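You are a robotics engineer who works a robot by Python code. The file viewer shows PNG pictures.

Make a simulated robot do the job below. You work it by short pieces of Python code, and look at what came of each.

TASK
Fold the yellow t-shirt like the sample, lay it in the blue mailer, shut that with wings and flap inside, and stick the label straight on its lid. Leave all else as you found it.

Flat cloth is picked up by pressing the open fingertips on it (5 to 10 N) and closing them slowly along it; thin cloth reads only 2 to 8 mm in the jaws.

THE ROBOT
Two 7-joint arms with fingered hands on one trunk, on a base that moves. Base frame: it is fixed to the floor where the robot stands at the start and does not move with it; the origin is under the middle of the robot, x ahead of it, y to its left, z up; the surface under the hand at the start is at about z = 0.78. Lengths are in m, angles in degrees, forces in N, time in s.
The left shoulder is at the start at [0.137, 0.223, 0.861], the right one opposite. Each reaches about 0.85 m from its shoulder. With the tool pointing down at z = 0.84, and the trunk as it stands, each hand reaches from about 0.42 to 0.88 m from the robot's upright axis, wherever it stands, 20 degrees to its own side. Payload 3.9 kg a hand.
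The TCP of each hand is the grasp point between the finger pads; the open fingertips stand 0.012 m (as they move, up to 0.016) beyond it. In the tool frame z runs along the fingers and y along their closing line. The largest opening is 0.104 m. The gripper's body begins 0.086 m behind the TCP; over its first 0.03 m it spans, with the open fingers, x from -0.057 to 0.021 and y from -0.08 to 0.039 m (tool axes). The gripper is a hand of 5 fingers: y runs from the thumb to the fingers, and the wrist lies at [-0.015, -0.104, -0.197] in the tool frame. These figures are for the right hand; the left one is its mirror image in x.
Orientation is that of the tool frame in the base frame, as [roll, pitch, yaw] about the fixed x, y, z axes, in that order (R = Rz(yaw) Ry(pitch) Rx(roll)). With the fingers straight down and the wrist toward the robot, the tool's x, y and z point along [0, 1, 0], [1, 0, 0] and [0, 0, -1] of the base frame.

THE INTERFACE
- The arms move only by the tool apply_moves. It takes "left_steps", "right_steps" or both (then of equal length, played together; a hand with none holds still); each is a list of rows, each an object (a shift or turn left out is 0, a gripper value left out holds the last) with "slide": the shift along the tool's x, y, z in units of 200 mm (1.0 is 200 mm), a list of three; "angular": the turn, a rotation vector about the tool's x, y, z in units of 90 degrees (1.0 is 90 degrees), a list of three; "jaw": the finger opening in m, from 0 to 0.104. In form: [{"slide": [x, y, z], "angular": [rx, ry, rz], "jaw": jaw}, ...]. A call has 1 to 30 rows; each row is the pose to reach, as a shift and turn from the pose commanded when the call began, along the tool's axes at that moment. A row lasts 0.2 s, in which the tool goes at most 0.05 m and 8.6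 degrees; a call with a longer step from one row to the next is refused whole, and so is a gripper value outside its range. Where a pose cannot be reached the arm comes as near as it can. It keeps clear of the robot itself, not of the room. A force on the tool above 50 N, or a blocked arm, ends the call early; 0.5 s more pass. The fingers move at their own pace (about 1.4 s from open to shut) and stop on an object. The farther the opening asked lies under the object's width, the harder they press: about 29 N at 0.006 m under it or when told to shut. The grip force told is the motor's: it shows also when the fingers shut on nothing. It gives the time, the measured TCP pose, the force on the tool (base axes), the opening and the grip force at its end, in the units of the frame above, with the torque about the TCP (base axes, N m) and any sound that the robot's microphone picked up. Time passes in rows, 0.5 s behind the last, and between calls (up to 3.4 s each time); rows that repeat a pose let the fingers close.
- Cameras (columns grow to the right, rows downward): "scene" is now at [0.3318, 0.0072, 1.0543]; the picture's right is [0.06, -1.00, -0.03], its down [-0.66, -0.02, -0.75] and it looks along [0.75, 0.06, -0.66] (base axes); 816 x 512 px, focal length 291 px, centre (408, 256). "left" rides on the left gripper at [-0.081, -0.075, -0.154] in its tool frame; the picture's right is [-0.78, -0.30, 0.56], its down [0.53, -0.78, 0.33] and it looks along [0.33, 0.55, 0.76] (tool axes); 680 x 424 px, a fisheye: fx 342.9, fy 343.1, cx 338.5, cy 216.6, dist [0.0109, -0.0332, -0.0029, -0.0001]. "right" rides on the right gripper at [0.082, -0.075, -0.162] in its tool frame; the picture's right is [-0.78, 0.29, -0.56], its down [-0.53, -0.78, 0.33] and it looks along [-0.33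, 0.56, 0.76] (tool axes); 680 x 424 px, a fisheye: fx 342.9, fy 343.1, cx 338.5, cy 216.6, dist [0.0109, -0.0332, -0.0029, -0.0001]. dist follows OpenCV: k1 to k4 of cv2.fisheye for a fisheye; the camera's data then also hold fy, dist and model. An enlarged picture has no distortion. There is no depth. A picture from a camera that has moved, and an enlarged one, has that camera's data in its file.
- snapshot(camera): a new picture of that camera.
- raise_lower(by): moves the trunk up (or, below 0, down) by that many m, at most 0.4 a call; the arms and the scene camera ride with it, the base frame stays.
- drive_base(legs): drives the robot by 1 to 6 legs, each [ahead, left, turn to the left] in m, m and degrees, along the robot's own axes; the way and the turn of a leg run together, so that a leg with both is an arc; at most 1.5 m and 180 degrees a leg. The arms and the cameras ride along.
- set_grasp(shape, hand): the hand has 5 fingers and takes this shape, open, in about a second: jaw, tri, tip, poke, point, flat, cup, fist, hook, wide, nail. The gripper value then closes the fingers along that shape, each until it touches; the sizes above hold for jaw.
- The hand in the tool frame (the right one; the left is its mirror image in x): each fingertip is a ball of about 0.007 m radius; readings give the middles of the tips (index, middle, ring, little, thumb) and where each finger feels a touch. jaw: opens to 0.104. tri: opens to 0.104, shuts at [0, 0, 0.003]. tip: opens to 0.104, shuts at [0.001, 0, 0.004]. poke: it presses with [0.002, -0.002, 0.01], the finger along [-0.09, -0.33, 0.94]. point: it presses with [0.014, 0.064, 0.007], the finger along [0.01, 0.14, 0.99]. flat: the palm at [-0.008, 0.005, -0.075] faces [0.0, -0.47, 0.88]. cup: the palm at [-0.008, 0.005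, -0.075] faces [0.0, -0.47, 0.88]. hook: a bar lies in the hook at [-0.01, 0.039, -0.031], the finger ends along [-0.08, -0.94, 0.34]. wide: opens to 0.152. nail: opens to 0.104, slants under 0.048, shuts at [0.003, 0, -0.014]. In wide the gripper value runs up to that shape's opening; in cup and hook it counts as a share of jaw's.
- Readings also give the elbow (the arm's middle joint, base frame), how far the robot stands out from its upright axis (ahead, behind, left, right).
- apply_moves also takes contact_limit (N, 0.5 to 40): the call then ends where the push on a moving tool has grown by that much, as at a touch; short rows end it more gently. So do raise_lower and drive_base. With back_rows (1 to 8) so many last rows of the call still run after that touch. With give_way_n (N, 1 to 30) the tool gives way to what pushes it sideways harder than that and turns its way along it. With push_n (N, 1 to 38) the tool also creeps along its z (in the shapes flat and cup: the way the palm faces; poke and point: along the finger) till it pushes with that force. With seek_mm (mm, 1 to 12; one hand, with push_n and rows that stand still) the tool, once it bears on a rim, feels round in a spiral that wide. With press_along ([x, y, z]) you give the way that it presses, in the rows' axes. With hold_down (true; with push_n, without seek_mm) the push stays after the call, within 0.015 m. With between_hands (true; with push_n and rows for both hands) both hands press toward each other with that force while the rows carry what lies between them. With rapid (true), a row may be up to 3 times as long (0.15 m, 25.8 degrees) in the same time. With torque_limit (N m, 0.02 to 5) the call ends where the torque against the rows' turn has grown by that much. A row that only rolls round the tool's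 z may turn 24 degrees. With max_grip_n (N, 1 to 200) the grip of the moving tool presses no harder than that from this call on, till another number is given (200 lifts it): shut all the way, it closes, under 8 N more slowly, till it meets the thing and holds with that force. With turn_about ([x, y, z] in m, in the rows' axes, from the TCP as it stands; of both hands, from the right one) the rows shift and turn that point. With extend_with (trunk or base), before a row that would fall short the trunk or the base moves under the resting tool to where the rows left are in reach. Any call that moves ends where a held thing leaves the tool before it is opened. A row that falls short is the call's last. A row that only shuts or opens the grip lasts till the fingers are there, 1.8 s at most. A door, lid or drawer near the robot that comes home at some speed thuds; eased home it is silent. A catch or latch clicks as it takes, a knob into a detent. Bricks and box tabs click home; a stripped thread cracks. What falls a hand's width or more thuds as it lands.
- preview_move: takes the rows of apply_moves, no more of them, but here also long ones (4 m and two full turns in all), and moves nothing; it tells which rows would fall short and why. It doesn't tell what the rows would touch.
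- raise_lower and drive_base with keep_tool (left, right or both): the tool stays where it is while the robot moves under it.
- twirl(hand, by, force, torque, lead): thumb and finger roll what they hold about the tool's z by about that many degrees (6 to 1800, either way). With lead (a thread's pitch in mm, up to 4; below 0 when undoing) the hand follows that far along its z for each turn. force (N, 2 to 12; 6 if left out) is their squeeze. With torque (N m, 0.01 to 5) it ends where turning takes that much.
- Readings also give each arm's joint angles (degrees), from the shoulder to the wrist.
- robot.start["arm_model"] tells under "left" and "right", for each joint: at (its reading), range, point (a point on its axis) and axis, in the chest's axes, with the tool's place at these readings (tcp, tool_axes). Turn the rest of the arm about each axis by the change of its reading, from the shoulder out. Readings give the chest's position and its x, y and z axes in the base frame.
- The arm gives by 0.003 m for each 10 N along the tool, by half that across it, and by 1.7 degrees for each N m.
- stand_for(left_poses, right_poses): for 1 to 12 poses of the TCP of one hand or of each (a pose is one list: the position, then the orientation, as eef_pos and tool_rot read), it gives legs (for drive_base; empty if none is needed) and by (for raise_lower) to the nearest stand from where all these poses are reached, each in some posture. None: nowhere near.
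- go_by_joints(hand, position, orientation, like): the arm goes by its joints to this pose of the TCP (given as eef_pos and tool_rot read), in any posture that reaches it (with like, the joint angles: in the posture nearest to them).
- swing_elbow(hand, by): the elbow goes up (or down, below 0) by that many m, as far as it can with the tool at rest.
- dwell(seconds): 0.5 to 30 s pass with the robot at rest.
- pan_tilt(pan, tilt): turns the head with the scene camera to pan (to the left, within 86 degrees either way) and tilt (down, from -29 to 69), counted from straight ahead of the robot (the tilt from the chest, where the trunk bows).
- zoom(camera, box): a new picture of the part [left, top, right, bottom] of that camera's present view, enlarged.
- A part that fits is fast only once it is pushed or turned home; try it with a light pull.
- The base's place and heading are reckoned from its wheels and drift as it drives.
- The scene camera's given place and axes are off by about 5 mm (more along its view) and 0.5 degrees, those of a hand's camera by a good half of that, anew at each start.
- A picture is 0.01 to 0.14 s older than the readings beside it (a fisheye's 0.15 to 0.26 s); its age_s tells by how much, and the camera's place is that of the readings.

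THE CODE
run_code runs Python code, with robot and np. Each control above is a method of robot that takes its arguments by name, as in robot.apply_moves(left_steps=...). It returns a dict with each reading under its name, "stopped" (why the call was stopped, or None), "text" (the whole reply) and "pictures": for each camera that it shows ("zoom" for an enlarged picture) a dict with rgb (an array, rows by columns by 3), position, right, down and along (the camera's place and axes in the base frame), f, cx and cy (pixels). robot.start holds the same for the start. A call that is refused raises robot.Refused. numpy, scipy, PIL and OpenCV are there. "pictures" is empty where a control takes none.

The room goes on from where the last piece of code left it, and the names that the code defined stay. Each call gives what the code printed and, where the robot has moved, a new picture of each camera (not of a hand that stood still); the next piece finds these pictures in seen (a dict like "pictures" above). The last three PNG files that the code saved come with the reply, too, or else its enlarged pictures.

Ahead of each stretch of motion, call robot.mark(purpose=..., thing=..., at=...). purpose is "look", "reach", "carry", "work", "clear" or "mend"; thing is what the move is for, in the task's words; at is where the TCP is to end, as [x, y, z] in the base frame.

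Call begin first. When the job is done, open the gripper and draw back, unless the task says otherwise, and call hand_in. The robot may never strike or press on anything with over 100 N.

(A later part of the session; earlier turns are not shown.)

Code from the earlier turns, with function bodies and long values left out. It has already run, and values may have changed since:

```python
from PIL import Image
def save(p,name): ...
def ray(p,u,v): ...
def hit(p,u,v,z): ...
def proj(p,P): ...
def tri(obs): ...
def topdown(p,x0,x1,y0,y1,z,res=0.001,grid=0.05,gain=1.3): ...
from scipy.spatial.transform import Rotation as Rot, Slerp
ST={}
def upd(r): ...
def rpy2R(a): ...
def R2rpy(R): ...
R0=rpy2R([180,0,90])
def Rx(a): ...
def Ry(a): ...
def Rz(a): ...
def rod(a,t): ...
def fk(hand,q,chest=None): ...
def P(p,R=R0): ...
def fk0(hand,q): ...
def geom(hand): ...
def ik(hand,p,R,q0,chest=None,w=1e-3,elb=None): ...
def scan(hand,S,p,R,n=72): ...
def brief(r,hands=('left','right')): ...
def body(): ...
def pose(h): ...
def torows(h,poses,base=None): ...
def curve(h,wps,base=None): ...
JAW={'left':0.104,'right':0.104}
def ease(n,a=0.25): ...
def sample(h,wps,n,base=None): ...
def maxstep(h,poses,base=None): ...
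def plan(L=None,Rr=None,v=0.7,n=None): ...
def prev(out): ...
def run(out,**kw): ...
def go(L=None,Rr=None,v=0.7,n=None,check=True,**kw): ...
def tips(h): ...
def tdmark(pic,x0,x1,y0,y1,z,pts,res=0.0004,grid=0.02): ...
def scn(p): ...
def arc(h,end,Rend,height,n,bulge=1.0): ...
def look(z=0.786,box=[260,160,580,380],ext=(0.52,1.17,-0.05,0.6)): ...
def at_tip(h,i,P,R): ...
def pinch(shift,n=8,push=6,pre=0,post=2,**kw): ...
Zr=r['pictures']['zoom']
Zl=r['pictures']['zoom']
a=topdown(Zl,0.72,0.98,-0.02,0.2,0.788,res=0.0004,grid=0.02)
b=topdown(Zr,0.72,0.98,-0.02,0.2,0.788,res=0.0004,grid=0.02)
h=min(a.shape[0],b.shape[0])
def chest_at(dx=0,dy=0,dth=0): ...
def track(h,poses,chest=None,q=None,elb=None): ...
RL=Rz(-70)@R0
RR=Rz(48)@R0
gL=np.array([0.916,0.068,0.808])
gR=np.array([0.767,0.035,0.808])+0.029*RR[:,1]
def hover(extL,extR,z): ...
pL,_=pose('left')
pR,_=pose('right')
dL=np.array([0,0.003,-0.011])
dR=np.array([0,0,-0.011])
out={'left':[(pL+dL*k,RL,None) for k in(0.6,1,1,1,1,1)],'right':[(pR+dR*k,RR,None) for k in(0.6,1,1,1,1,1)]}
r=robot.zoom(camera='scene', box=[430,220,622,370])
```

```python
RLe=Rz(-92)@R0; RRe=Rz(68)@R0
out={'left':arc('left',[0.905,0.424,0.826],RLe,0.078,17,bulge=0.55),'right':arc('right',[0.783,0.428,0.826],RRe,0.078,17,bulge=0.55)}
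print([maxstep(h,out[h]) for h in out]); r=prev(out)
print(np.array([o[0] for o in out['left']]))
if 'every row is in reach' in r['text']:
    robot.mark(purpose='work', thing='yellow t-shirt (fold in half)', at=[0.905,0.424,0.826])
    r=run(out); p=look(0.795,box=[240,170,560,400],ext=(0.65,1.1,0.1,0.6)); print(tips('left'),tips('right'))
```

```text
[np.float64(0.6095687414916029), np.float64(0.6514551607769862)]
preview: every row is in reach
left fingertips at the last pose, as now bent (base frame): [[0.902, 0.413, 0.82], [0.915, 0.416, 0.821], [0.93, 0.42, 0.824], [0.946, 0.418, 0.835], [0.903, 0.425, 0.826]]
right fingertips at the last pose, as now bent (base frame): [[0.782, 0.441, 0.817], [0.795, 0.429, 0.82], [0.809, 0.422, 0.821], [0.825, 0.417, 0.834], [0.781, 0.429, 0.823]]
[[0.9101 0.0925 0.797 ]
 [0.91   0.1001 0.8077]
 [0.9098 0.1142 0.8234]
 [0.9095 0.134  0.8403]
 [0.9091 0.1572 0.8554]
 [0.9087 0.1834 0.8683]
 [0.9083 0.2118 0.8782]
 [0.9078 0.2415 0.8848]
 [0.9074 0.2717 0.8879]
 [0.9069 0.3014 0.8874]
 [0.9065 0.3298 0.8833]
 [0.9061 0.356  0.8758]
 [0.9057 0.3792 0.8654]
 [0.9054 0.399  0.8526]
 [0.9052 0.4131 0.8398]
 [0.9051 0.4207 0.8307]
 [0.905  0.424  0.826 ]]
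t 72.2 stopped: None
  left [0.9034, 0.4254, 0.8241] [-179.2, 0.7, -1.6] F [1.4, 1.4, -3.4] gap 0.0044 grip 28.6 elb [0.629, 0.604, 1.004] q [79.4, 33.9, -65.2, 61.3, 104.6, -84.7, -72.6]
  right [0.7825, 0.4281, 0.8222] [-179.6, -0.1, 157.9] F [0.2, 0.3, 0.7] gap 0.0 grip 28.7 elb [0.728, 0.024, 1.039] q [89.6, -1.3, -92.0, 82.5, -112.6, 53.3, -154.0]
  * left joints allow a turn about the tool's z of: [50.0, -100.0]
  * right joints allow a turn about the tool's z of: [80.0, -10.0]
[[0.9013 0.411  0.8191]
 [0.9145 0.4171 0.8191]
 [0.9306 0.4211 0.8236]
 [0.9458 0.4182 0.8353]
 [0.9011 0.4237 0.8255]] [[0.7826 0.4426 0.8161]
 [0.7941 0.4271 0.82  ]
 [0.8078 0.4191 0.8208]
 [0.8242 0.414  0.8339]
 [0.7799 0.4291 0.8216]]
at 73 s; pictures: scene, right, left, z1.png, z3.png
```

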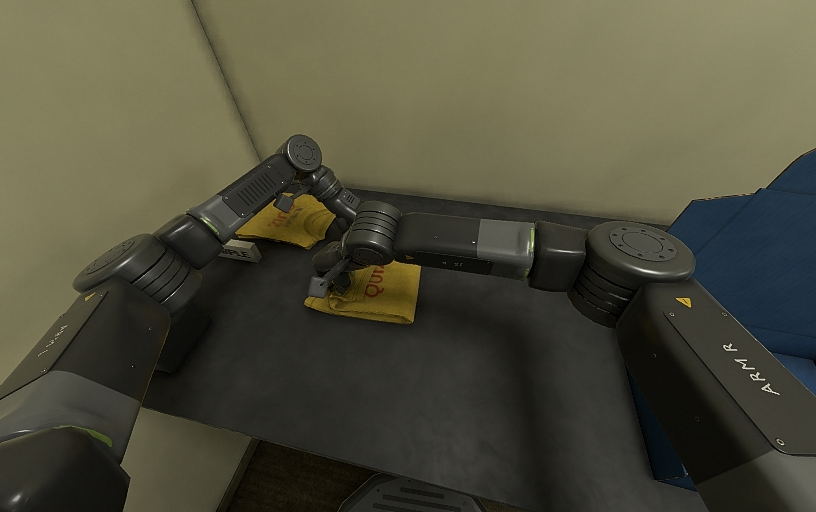

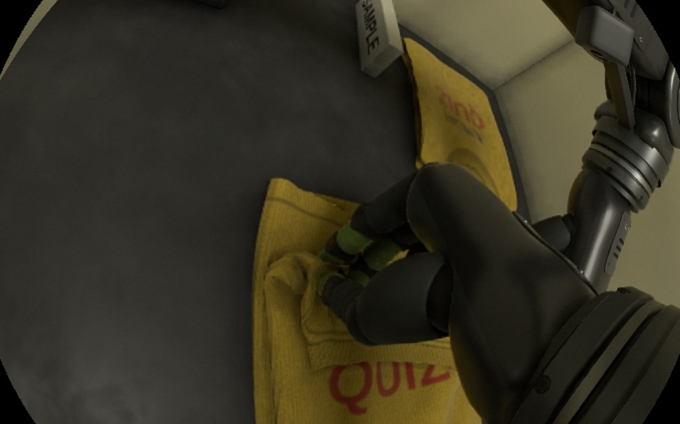

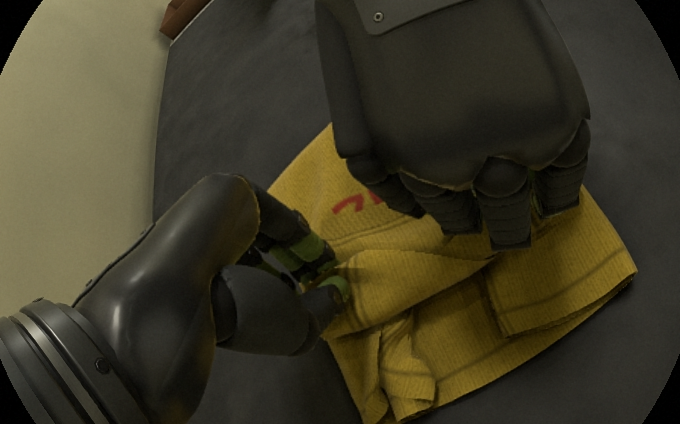

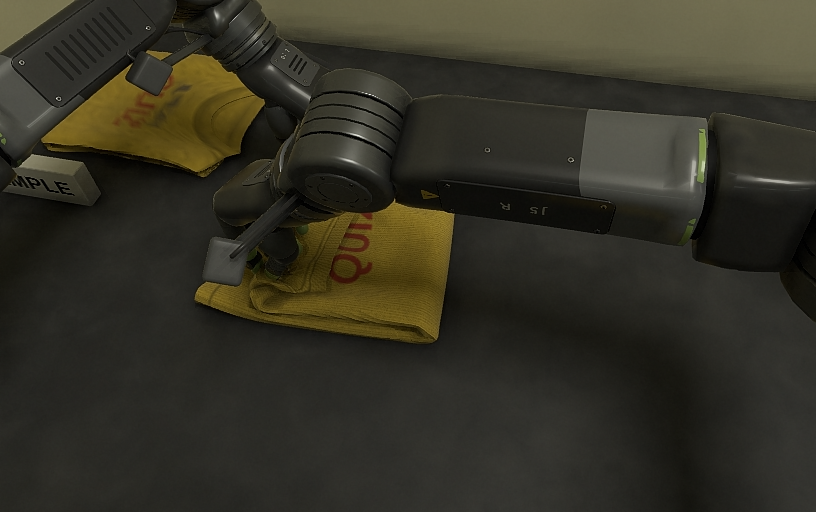

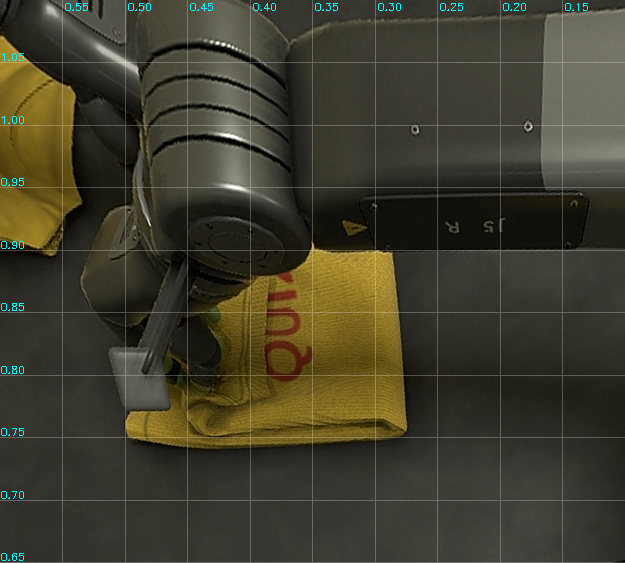

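```python
S9=dict(seen)
r=robot.zoom(camera='right', box=[230,160,490,424]); Zr=r['pictures']['zoom']; save(Zr,'z1.png')
r=robot.zoom(camera='left', box=[250,110,650,424]); Zl=r['pictures']['zoom']; save(Zl,'z2.png')
r=robot.zoom(camera='scene', box=[295,250,425,332]); Za=r['pictures']['zoom']; save(Za,'z3.png')
```

```text
at 73 s; pictures: z1.png, z2.png, z3.png
```

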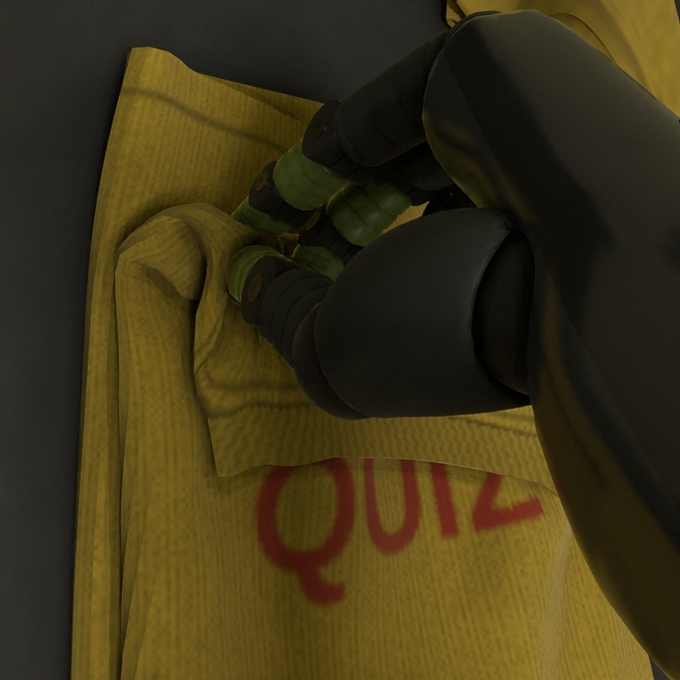

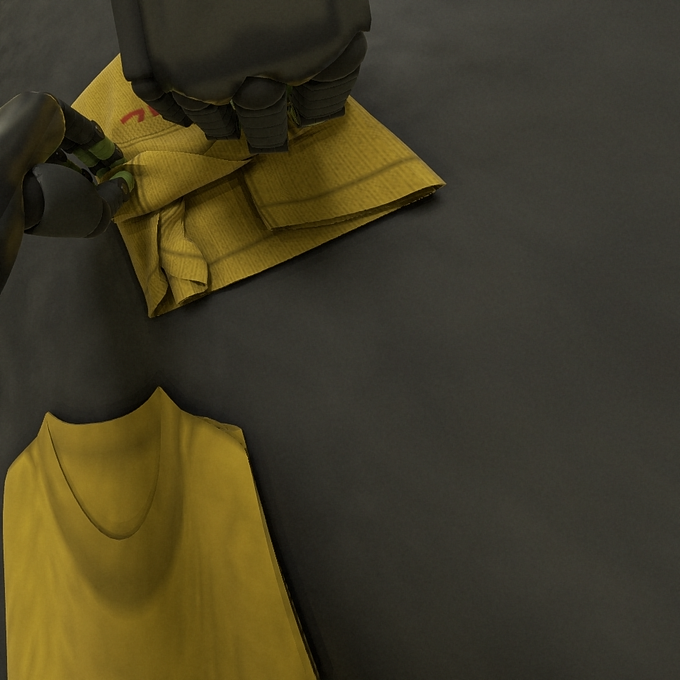

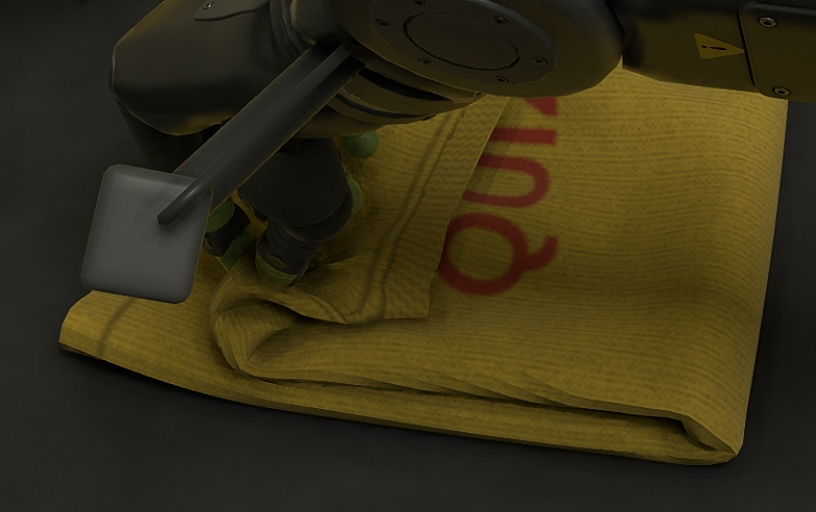

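```python
za=scn(Za)
print('Q',tri([(Zr,305,512),(za,484,255)]))
print('Q tail',tri([(Zr,330,597),(za,550,248)]))
print('collar pt',tri([(Zr,218,476),(za,427,317)]))
print('hem corner',tri([(Zr,133,49),(za,60,335),(Zl,444,184)]))
for n,(u,v) in dict(a=(218,476),b=(440,462),c=(555,497)).items(): print(n,hit(Zr,u,v,0.80))
```

```text
Q (array([0.8046, 0.3697, 0.8052]), [0.0005349938002200542, 0.000534993800219923])
Q tail (array([0.8117, 0.3494, 0.8054]), [0.0006434165477822567, 0.0006434165477824045])
collar pt (array([0.7769, 0.3798, 0.8066]), [0.0005120244148055218, 0.0005120244148055988])
hem corner (array([0.7542, 0.5022, 0.7906]), [0.0015907638447250634, 0.001979963126268285, 0.0004530159008488247])
a [0.7812 0.3793 0.8   ]
b [0.8628 0.3801 0.8   ]
c [0.9176 0.3671 0.8   ]
at 73 s; pictures: none, as the robot has not moved
```

```python
def at_off(off,P,R): return np.array(P,float)-R@np.array(off)
thumb=[0,-0.038,0.003]; lmid=[0.003,0.037,0.004]
pL,RLc=pose('left'); pR,RRc=pose('right')
RLb=Rx(18)@Rz(-88)@R0; RRb=Rx(18)@Rz(66)@R0
L=[(at_off(lmid,P,RLb),RLb,0.06) for P in ([0.893,0.362,0.828],[0.893,0.356,0.8115],[0.897,0.44,0.811],[0.905,0.512,0.808],[0.905,0.522,0.84])]
Rr=[(at_off(thumb,P,RRb),RRb,0.06) for P in ([0.797,0.367,0.828],[0.797,0.361,0.8115],[0.793,0.44,0.811],[0.785,0.512,0.807],[0.783,0.522,0.84])]
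opn={'left':[(pL+[0,0,0.006*k],RLc,0.045*k) for k in(0.33,0.67,1)],'right':[(pR+[0,0,0.006*k],RRc,0.045*k) for k in(0.33,0.67,1)]}
J0=dict(JAW); JAW.update(left=0.045,right=0.045)
out={h:opn[h]+sample(h,w,21,base=opn[h][-1][:2]) for h,w in(('left',L),('right',Rr))}
JAW.update(J0)
for h in out: out[h]=[(p,R,(j if i<3 else 0.06)) for i,(p,R,j) in enumerate(out[h])]
print([maxstep(h,out[h]) for h in out]); r=prev(out)
if 'every row is in reach' in r['text']:
    robot.mark(purpose='work', thing='yellow t-shirt (smooth the collar flat)', at=[float(x) for x in L[-1][0]])
    r=run(out); p=look(0.80,box=[240,170,560,400],ext=(0.65,1.1,0.1,0.6)); print(tips('left'),tips('right'))
```

```text
[np.float64(0.4738100366819496), np.float64(0.4733394863157349)]
preview: every row is in reach
left fingertips at the last pose, as now bent (base frame): [[0.9, 0.544, 0.846], [0.912, 0.549, 0.848], [0.928, 0.553, 0.854], [0.944, 0.548, 0.865], [0.899, 0.554, 0.855]]
right fingertips at the last pose, as now bent (base frame): [[0.799, 0.57, 0.852], [0.81, 0.554, 0.851], [0.824, 0.545, 0.849], [0.839, 0.536, 0.86], [0.796, 0.555, 0.854]]
t 78.5 stopped: None
  left [0.9013, 0.5559, 0.8544] [-162.1, -1.0, 1.7] F [1.2, 2.1, -3.7] gap 0.0597 grip 0.1 elb [0.611, 0.638, 1.045] q [87.1, 41.4, -70.8, 60.3, 95.3, -91.0, -74.9]
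  right [0.799, 0.5547, 0.8532] [163.4, -7.0, 157.3] F [-0.2, 0.5, 0.2] gap 0.0605 grip 0.0 elb [0.704, 0.099, 1.027] q [86.7, -15.0, -89.9, 61.8, -113.4, 34.6, -155.2]
  * left joints allow a turn about the tool's z of: [50.0, -100.0]
  * right joints allow a turn about the tool's z of: [40.0, 0.0]
[[0.8963 0.5218 0.8385]
 [0.9136 0.5217 0.84  ]
 [0.9305 0.5219 0.844 ]
 [0.9443 0.516  0.8541]
 [0.9003 0.5927 0.8637]] [[0.8083 0.5903 0.8597]
 [0.825  0.5837 0.8578]
 [0.8385 0.5774 0.8602]
 [0.8536 0.5692 0.871 ]
 [0.7835 0.5227 0.8394]]
at 78 s; pictures: scene, right, left, z1.png, z3.png
```

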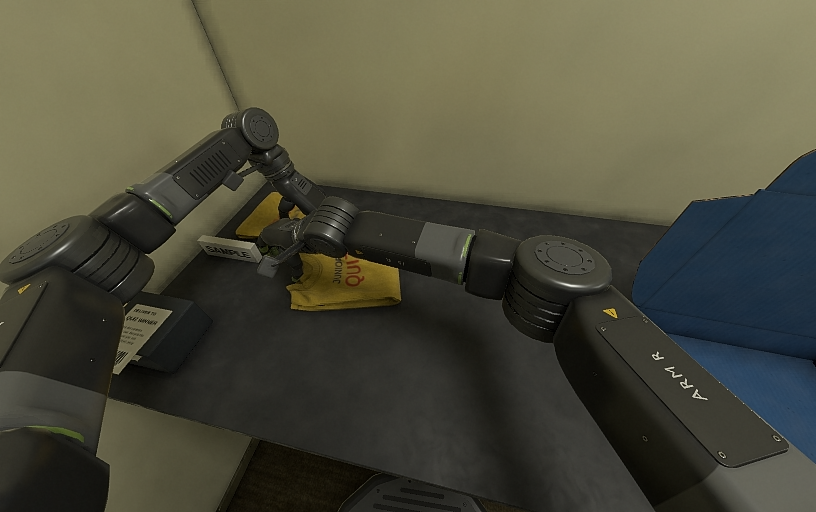

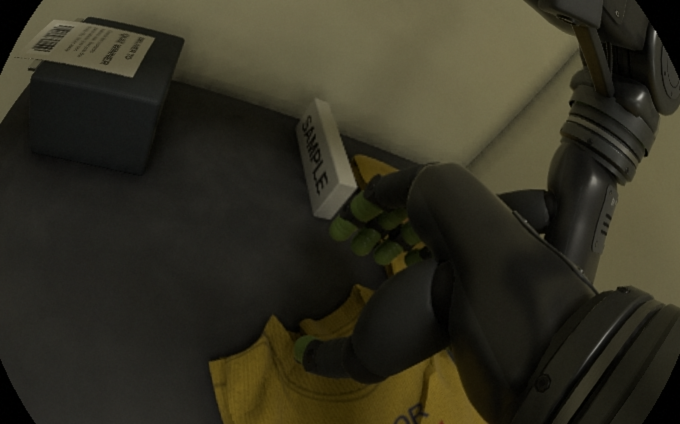

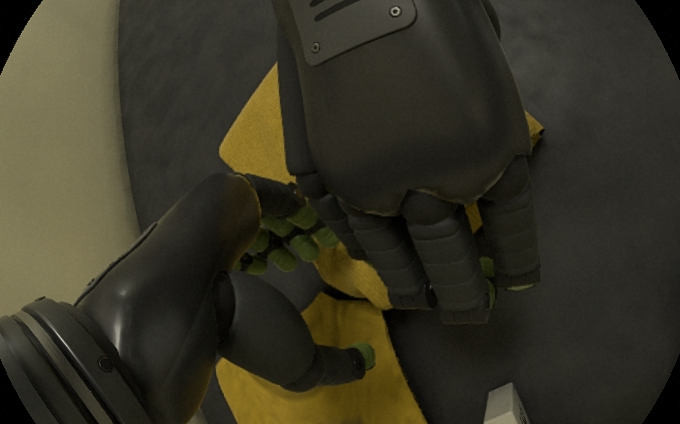

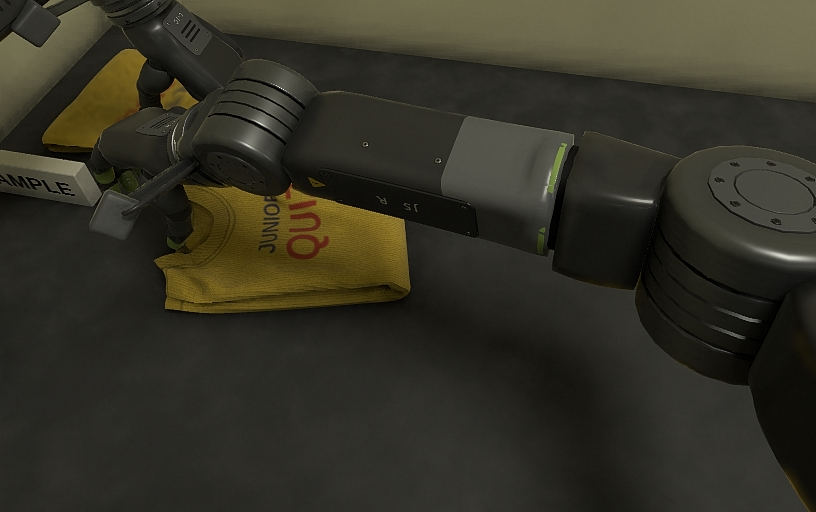

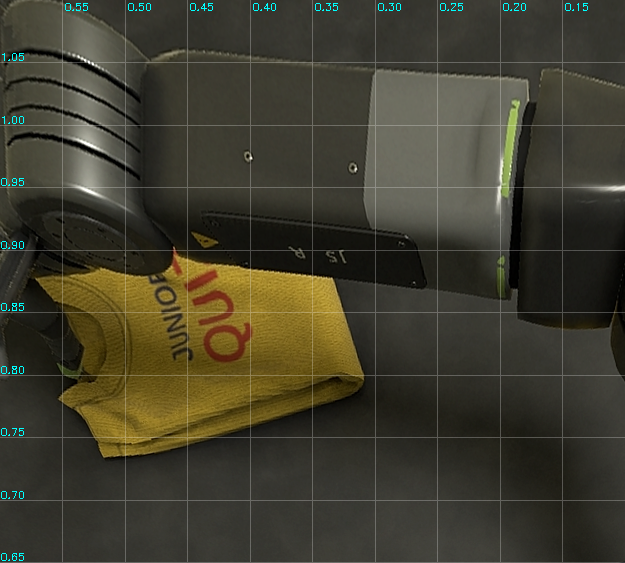

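```python
robot.mark(purpose='reach', thing='folded t-shirt (corners of the fold)', at=[0.81,0.31,0.88])
r=go(L=[([0.92,0.50,0.885],Rx(8)@Rz(-75)@R0,0.06),([0.955,0.40,0.89],Rz(-55)@R0,0.06)],Rr=[([0.795,0.47,0.885],Rx(8)@Rz(62)@R0,0.06),([0.80,0.29,0.885],Rz(58)@R0,0.06)],v=0.8)
if r is not None:
    p=look(0.80,box=[200,170,520,370],ext=(0.65,1.15,0.15,0.85))
    pl=robot.snapshot(camera='left')['pictures']['left']; pr=robot.snapshot(camera='right')['pictures']['right']
    a=topdown(pl,0.7,1.1,0.26,0.66,0.80,res=0.0007); b=topdown(pr,0.7,1.1,0.26,0.66,0.80,res=0.0007)
    h=min(a.shape[0],b.shape[0]); Image.fromarray(np.hstack([a[:h],b[:h]])).save('z2.png')
```

```text
t 80.9 stopped: None
  left [0.9548, 0.4001, 0.8904] [-179.9, 0.1, 34.8] F [1.5, 0.9, -2.6] gap 0.0597 grip 0.1 elb [0.632, 0.61, 1.033] q [85.3, 35.2, -66.6, 70.2, 92.7, -69.2, -29.8]
  right [0.7985, 0.2893, 0.8845] [-180.0, -0.3, 147.7] F [-0.3, 0.2, 0.4] gap 0.0605 grip 0.0 elb [0.725, -0.11, 1.09] q [98.5, 22.3, -91.5, 106.2, -110.4, 57.4, -142.8]
  * left joints allow a turn about the tool's z of: [50.0, -170.0]
  * right joints allow a turn about the tool's z of: [360.0, -10.0]
at 81 s; pictures: scene, right, left, z1.png, z3.png, z2.png
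```

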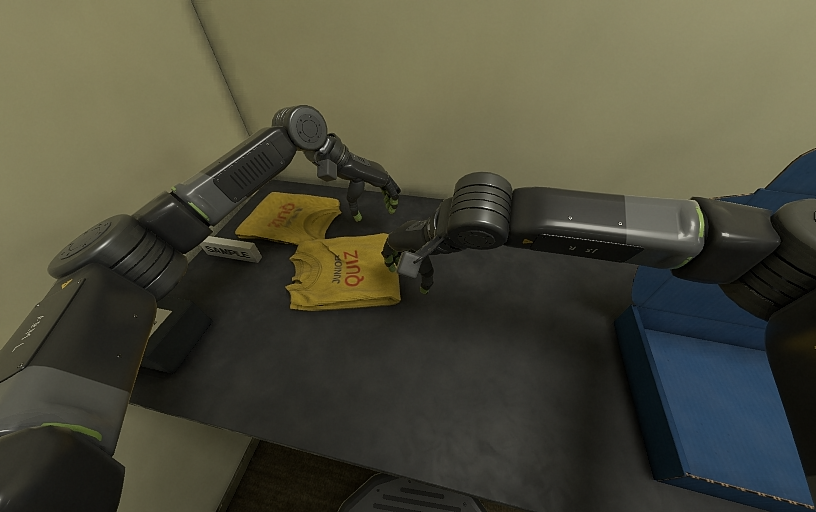

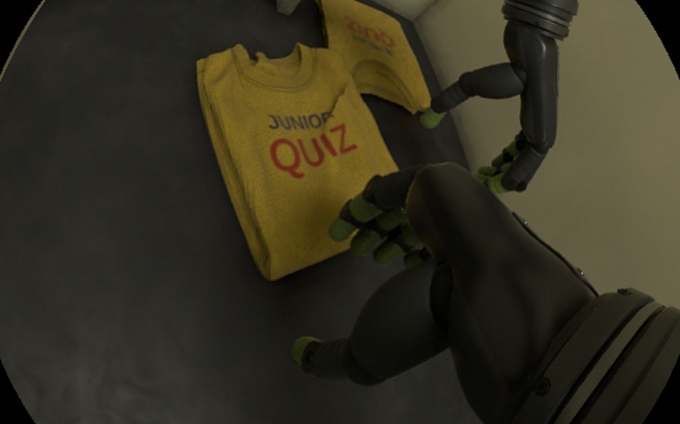

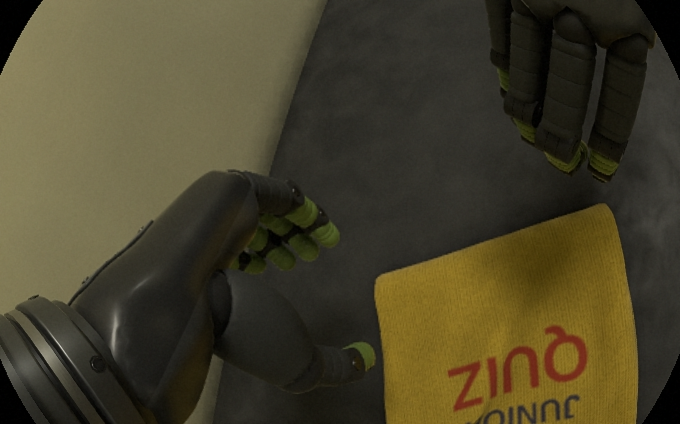

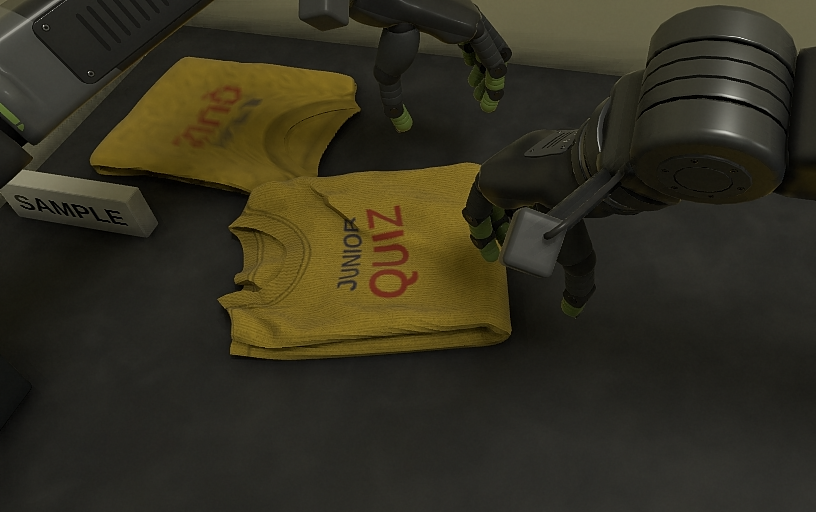

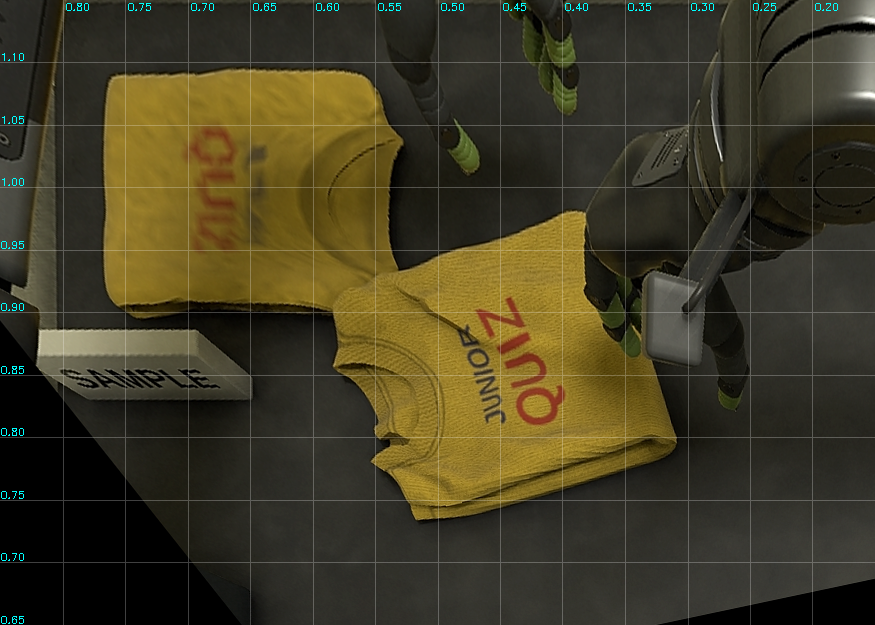

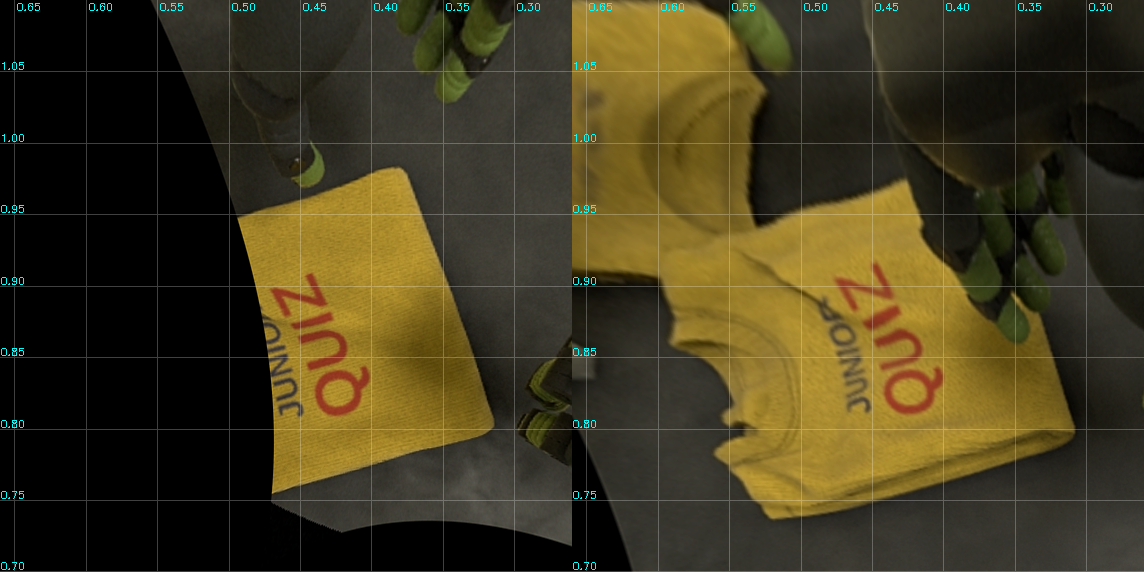

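```python
S10=dict(seen)
print(hit(pl,379,277,0.797),hit(pl,604,204,0.797),hit(pr,272,280,0.795))
for yaw in(65,72,78,85):
    out=plan(Rr=[([0.81,0.34,0.80],Rz(yaw)@R0)]); r=robot.preview_move(right_steps=torows('right',out['right'])); print(yaw,r['text'].split('\n')[0])
for ch,name in((chest_at(),'now'),(chest_at(0.02,0.03,15),'turned')):
    print(name)
    for yaw in(70,80,90):
        track('right',[([0.81,0.34,0.8],Rz(yaw)@R0)],ch)
    track('left',[([0.95,0.39,0.8],Rz(-70)@R0)],ch)
ch=chest_at(0.2-0.3435,-0.27-0.1865,-4.4)
print('at box')
track('right',[([0.64,-0.14,1.06],Rz(60)@R0),([0.64,-0.35,0.81],Rz(60)@R0)],ch)
track('left',[([0.78,-0.14,1.06],Ry(-10)@Rz(-90)@R0),([0.78,-0.35,0.81],Ry(-10)@Rz(-90)@R0)],ch)
```

```text
[0.9815 0.3779 0.797 ] [0.802  0.3142 0.797 ] [0.8011 0.3091 0.795 ]
65 every row is in reach
72 every row is in reach
78 right hand would fall short: row 5 (row 5: joint 7 at its end (1 is at the shoulder); short by 0.007 m and 2.0 degrees; another posture of the arm reaches the last pose; with extend_with the robot looks for a place from which the rows are in reach)
85 right hand would fall short: row 5, 6 (row 5: joint 7 at its end (1 is at the shoulder); short by 0.021 m and 6.0 degrees; another posture of the arm reaches the last pose; with extend_with the robot looks for a place from which the rows are in reach)
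now
right [0.81 0.34 0.8 ] err 0.000 0.0 [  89.   13.  -95.   90. -108.   47. -163.] elb [ 0.73 -0.06  1.04] wr [0.79 0.24 1.  ]
right [0.81 0.34 0.8 ] err 0.004 2.7 [ 103.   10. -114.   89.  -90.   30. -172.] elb [ 0.73 -0.04  1.11] wr [0.79 0.23 1.  ]
right [0.81 0.34 0.8 ] err 0.012 9.1 [ 110.    7. -123.   93.  -90.   21. -172.] elb [ 0.73 -0.03  1.14] wr [0.78 0.23 0.99]
left [0.95 0.39 0.8 ] err 0.000 0.0 [ 77.  29. -66.  59.  97. -69. -54.] elb [0.64 0.58 0.99] wr [0.93 0.49 1.  ]
turned
right [0.81 0.34 0.8 ] err 0.000 0.0 [  90.   38.  -97.  112. -120.   49. -146.] elb [ 0.79 -0.06  1.05] wr [0.79 0.24 1.  ]
right [0.81 0.34 0.8 ] err 0.000 0.0 [  90.   38.  -97.  109. -109.   45. -164.] elb [ 0.79 -0.06  1.05] wr [0.81 0.23 1.  ]
right [0.81 0.34 0.8 ] err 0.003 2.3 [ 116.   29. -131.  108.  -90.   19. -172.] elb [ 0.79 -0.02  1.16] wr [0.81 0.24 1.  ]
left [0.95 0.39 0.8 ] err 0.000 0.0 [ 81.   3. -68.  40.  96. -71. -61.] elb [0.63 0.55 1.  ] wr [0.93 0.49 1.  ]
at box
right [ 0.64 -0.14  1.06] err 0.000 0.0 [ 113.   10.  -77.   91.  -89.   71. -154.] elb [ 0.56 -0.53  1.18] wr [ 0.6  -0.24  1.26]
right [ 0.64 -0.35  0.81] err 0.000 0.0 [  87.   49.  -92.  117. -108.   48. -168.] elb [ 0.47 -0.72  1.04] wr [ 0.6  -0.45  1.01]
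left [ 0.78 -0.14  1.06] err 0.000 0.0 [100.  30. -60.  68. 104. -89. -51.] elb [0.54 0.11 1.11] wr [ 0.76 -0.04  1.26]
left [ 0.78 -0.35  0.81] err 0.000 0.0 [ 80.   7. -73.  63.  86. -60. -45.] elb [ 0.56 -0.02  0.99] wr [ 0.76 -0.25  1.01]
at 81 s; pictures: scene
```

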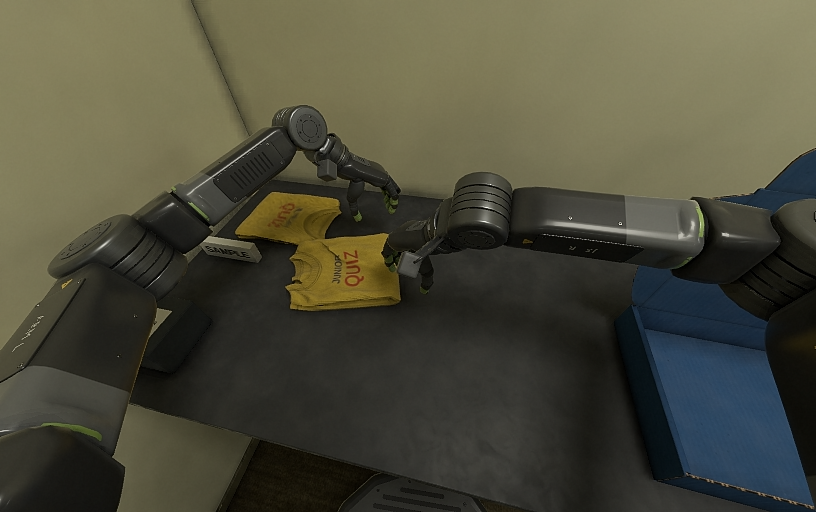

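```python
b=np.array([0.94,0.34,0]); b/=np.linalg.norm(b); a=np.array([-b[1],b[0],0])
N=np.array([0.800,0.311,0]); F=np.array([0.9815,0.378,0])
RL=Rot.from_rotvec(b*np.radians(3)).as_matrix()@Rz(-70)@R0
RR=Rz(69)@Rx(0)@Ry(-5)@R0
gL=F-0.033*b+(0.030-0.009)*a; gL[2]=0.812
gR=N+0.005*b-0.008*a+0.032*np.array([RR[0,1],RR[1,1],0]); gR[2]=0.812
print(gL,gR,RR[:,1],RL[:,1])
robot.mark(purpose='reach', thing='folded t-shirt (corners of the fold)', at=[float(x) for x in gR])
r=go(L=[(gL+[0,0,0.03],RL,0.045),(gL,RL,0.045)],Rr=[(gR+[0,0,0.03],RR,0.049),(gR,RR,0.049)],v=0.6)
if r is not None:
    print(tips('left'),tips('right')); hover((0.84,1.04,0.30,0.50),(0.74,0.94,0.26,0.46),0.797)
```

```text
[0.9433 0.3865 0.812 ] [0.8188 0.3349 0.812 ] [0.357  0.93   0.0872] [ 0.3416 -0.9384 -0.0523]
t 82.3 stopped: None
  left [0.9434, 0.3868, 0.8116] [-177.1, 0.0, 20.4] F [1.7, 1.4, -3.0] gap 0.0444 grip 0.1 elb [0.639, 0.589, 1.003] q [79.9, 30.8, -68.8, 63.4, 96.1, -69.9, -48.6]
  right [0.8196, 0.3349, 0.8119] [175.1, 0.4, 159.2] F [-0.2, 0.4, 0.5] gap 0.0494 grip 0.0 elb [0.728, -0.079, 1.037] q [89.2, 16.7, -94.5, 93.9, -111.6, 43.4, -160.6]
  * left joints allow a turn about the tool's z of: [40.0, -180.0]
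  * right joints allow a turn about the tool's z of: [150.0, 0.0]
[[0.9478 0.3562 0.8057]
 [0.9638 0.363  0.8062]
 [0.9803 0.368  0.8101]
 [0.994  0.3708 0.8215]
 [0.9329 0.4145 0.8101]] [[0.8258 0.3673 0.8111]
 [0.8413 0.3612 0.8101]
 [0.8554 0.3551 0.8141]
 [0.8712 0.3506 0.8265]
 [0.8085 0.305  0.806 ]]
at 82 s; pictures: scene, right, left, z1.png
```

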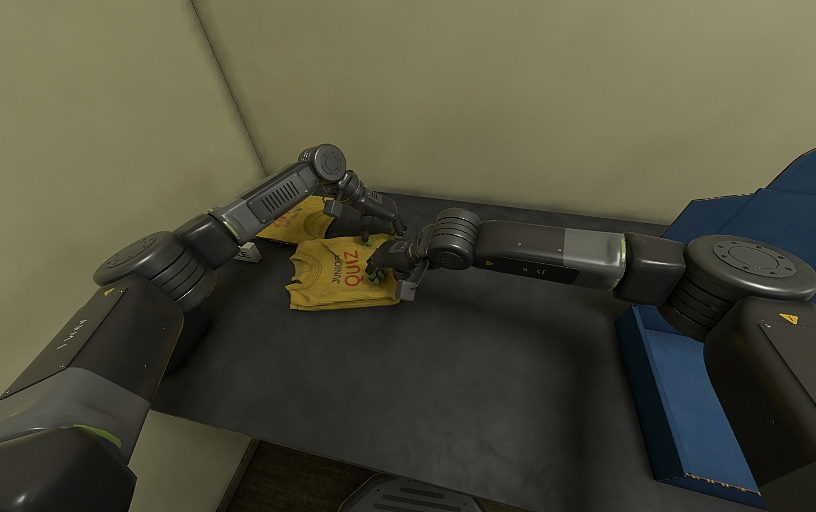

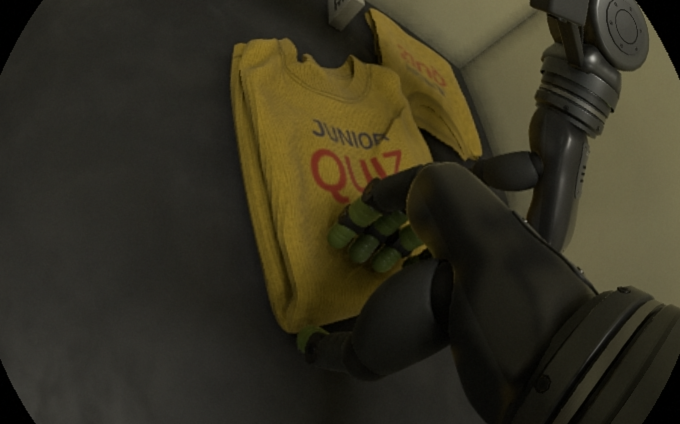

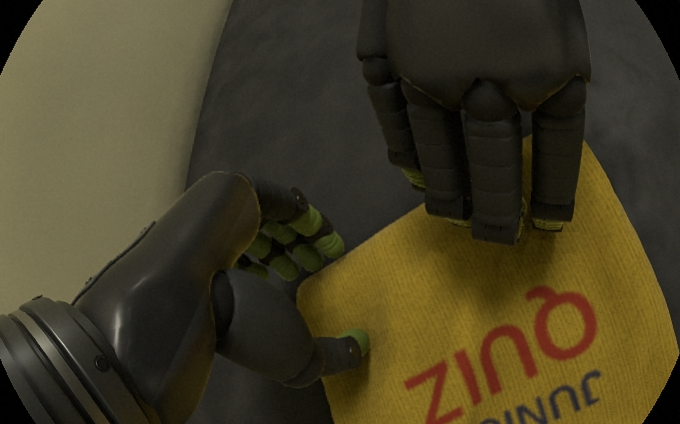

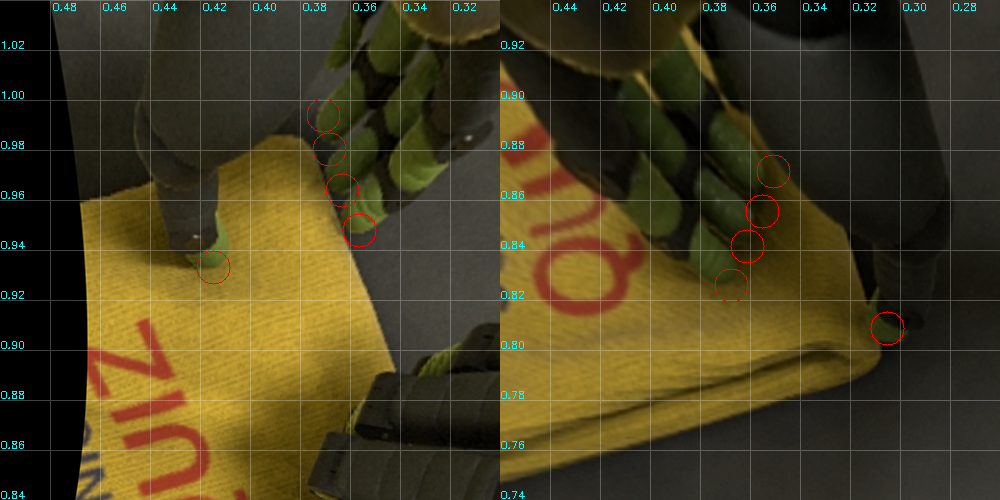

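```python
robot.mark(purpose='reach', thing='folded t-shirt (pinch the fold)', at=[0.825,0.35,0.795])
pL,_=pose('left'); pR,_=pose('right')
dL=np.array([0,0,-0.016])-0.002*a; dR=np.array([0,0,-0.016])-0.001*a
out={'left':[(pL+dL*k,RL,None) for k in(0.4,0.8,1,1,1,1)],'right':[(pR+dR*k,RR,None) for k in(0.4,0.8,1,1,1,1)]}
r=run(out,push_n=7); print(tips('left'),tips('right'))
r=pinch({'left':-0.020,'right':0.016},n=9,pre=1,push=7)
print(tips('left'),tips('right'))
r=robot.zoom(camera='left', box=[250,170,470,370]); save(r['pictures']['zoom'],'z1.png')
r=robot.zoom(camera='right', box=[200,170,420,370]); save(r['pictures']['zoom'],'z2.png')
r=robot.zoom(camera='scene', box=[270,200,462,330]); save(r['pictures']['zoom'],'z3.png')
```

```text
t 84.1 stopped: None
  left [0.9444, 0.3841, 0.794] [-176.6, -0.2, 19.9] F [0.1, 2.1, 8.8] gap 0.0451 grip 0.1 elb [0.642, 0.581, 0.995] q [78.4, 29.2, -68.8, 60.9, 95.2, -69.1, -50.6]
  right [0.8192, 0.335, 0.7956] [174.3, -0.3, 159.2] F [-0.2, -0.6, 9.3] gap 0.0479 grip 0.1 elb [0.726, -0.08, 1.025] q [87.1, 16.7, -95.1, 92.6, -112.5, 41.1, -161.5]
  * left_mean force: [0.41, 1.8, 10.75]
  * right_mean force: [-0.18, -0.69, 9.36]
  * right_touch: [-, -, -, -, [0.0036, -0.0364, 0.0122]]
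  * left joints allow a turn about the tool's z of: [30.0, -180.0]
  * right joints allow a turn about the tool's z of: [160.0, 0.0]
[[0.9486 0.3535 0.7878]
 [0.9646 0.3602 0.7884]
 [0.9811 0.365  0.7923]
 [0.9948 0.3675 0.8037]
 [0.9337 0.4136 0.7927]] [[0.8248 0.3665 0.7951]
 [0.8416 0.36   0.7942]
 [0.855  0.3551 0.7979]
 [0.8709 0.3504 0.8101]
 [0.8081 0.3052 0.7892]]
t 87.2 stopped: None
  left [0.9379, 0.4001, 0.7932] [-177.6, -0.1, 19.7] F [0.4, -1.6, 7.2] gap 0.0116 grip 28.9 elb [0.632, 0.594, 0.991] q [77.2, 31.9, -67.5, 62.7, 96.3, -69.3, -52.3]
  right [0.8246, 0.3497, 0.7973] [174.6, -0.3, 159.3] F [-0.2, 0.0, 7.0] gap 0.0084 grip 29.1 elb [0.728, -0.063, 1.026] q [87.4, 13.8, -94.8, 89.2, -110.9, 41.5, -162.8]
  * left_mean force: [1.41, -1.7, 7.34]
  * right_mean force: [-0.35, -0.49, 6.73]
  * left joints allow a turn about the tool's z of: [40.0, -190.0]
  * right joints allow a turn about the tool's z of: [140.0, 0.0]
[[0.9418 0.3849 0.7881]
 [0.9535 0.3908 0.7883]
 [0.9672 0.402  0.7906]
 [0.9813 0.4056 0.8051]
 [0.9352 0.404  0.7946]] [[0.8277 0.3624 0.794 ]
 [0.8383 0.3563 0.796 ]
 [0.853  0.3473 0.7975]
 [0.8667 0.3408 0.8095]
 [0.8233 0.3445 0.7979]]
at 88 s; pictures: scene, right, left, z1.png, z2.png, z3.png
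```

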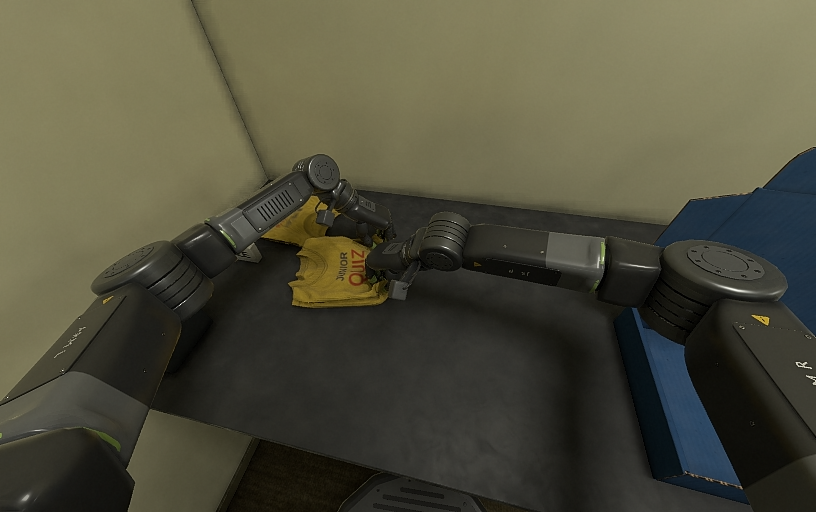

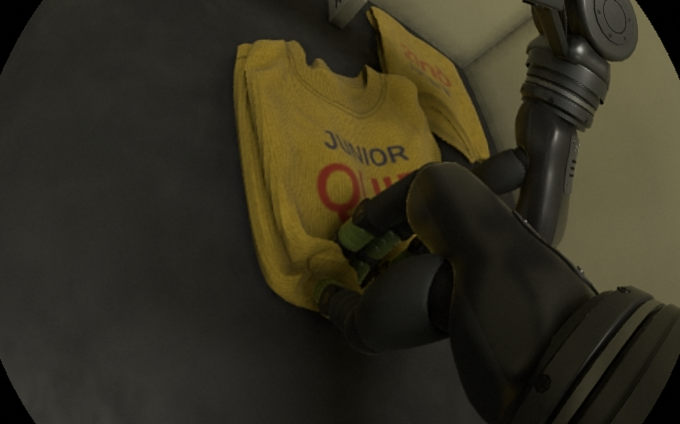

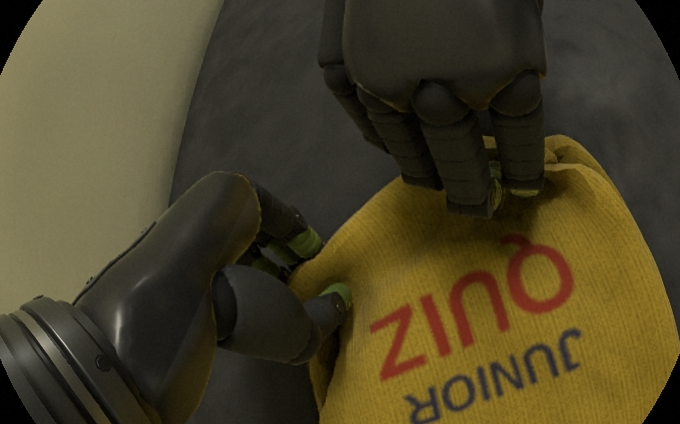

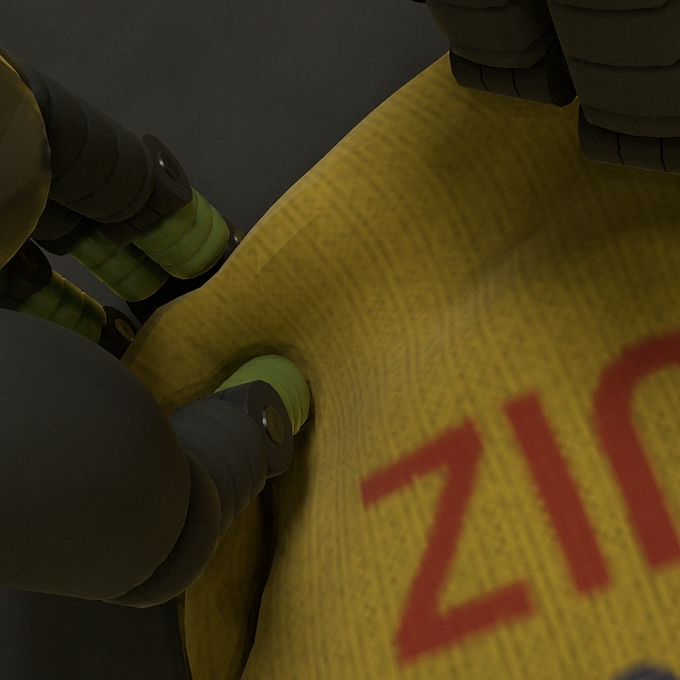

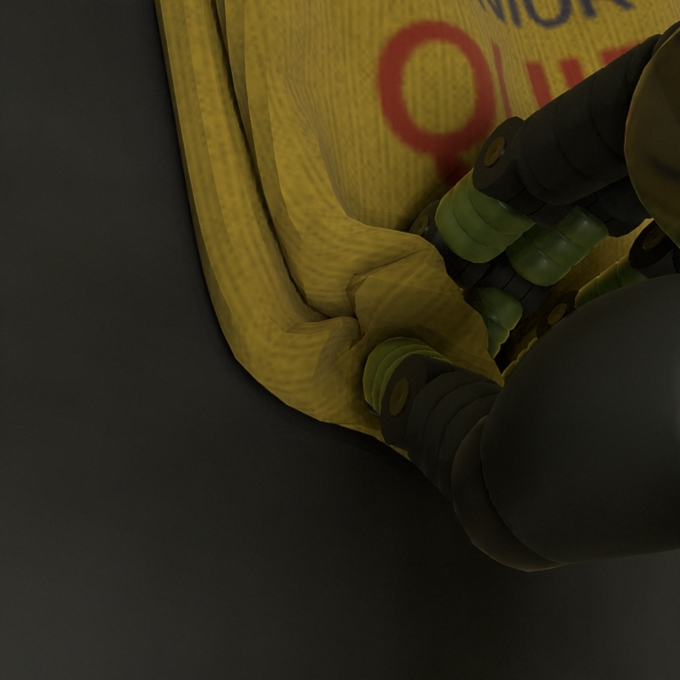

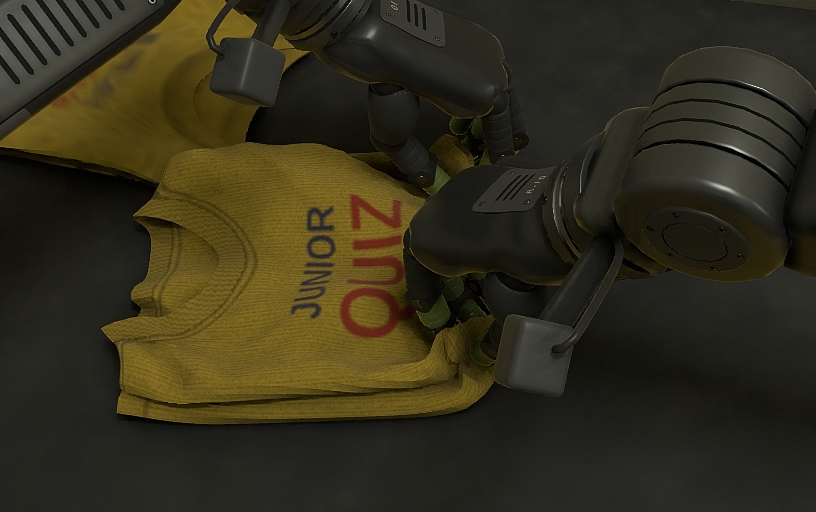

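```python
pL,RLc=pose('left'); pR,RRc=pose('right')
c0=(pL+pR)/2
def pair(c,ang,z,spread=0.0,extraL=np.eye(3),extraR=np.eye(3)):
    Q=Rz(ang); d=(pL-pR); d[2]=0; d=d*(1+spread/np.linalg.norm(d))
    c=np.array([c[0],c[1],z])
    return (c+Q@d/2,extraL@Q@RLc),(c-Q@d/2,extraR@Q@RRc)
print('pair angle',np.degrees(np.arctan2((pL-pR)[1],(pL-pR)[0])))
W=[pair((0.875,0.375),-3,0.85,0.002),pair((0.85,0.40),-11,0.96,0.004),pair((0.805,0.44),-17,1.06,0.004)]
out=plan([w[0] for w in W],[w[1] for w in W],v=0.4); print(len(out['left'])); r=prev(out)
if 'every row is in reach' in r['text']:
    robot.mark(purpose='carry', thing='folded t-shirt (to the blue mailer)', at=[0.65,-0.35,0.81])
    r=run(out)
    r=robot.zoom(camera='scene', box=[130,110,450,330]); save(r['pictures']['zoom'],'z1.png')
```

```text
pair angle 23.981254479356508
19
preview: every row is in reach
left fingertips at the last pose, as now bent (base frame): [[0.87, 0.433, 1.05], [0.882, 0.436, 1.05], [0.897, 0.442, 1.053], [0.912, 0.442, 1.066], [0.868, 0.452, 1.056]]
right fingertips at the last pose, as now bent (base frame): [[0.746, 0.449, 1.051], [0.759, 0.436, 1.052], [0.769, 0.423, 1.055], [0.781, 0.412, 1.068], [0.738, 0.432, 1.055]]
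t 92.3 stopped: None
  left [0.8691, 0.4494, 1.0547] [-177.2, 0.1, 2.7] F [1.5, 1.6, -4.4] gap 0.0 grip 28.9 elb [0.626, 0.622, 1.11] q [100.7, 37.6, -60.0, 66.2, 110.1, -102.5, -53.5]
  right [0.743, 0.434, 1.0548] [174.7, -0.2, 142.0] F [0.1, 0.2, -0.2] gap 0.0037 grip 28.7 elb [0.7081, 0.027, 1.201] q [117.9, -2.2, -82.1, 90.0, -101.3, 68.2, -128.2]
  * left joints allow a turn about the tool's z of: [30.0, -210.0]
  * right joints allow a turn about the tool's z of: [50.0, -30.0]
at 93 s; pictures: scene, right, left, z1.png
```

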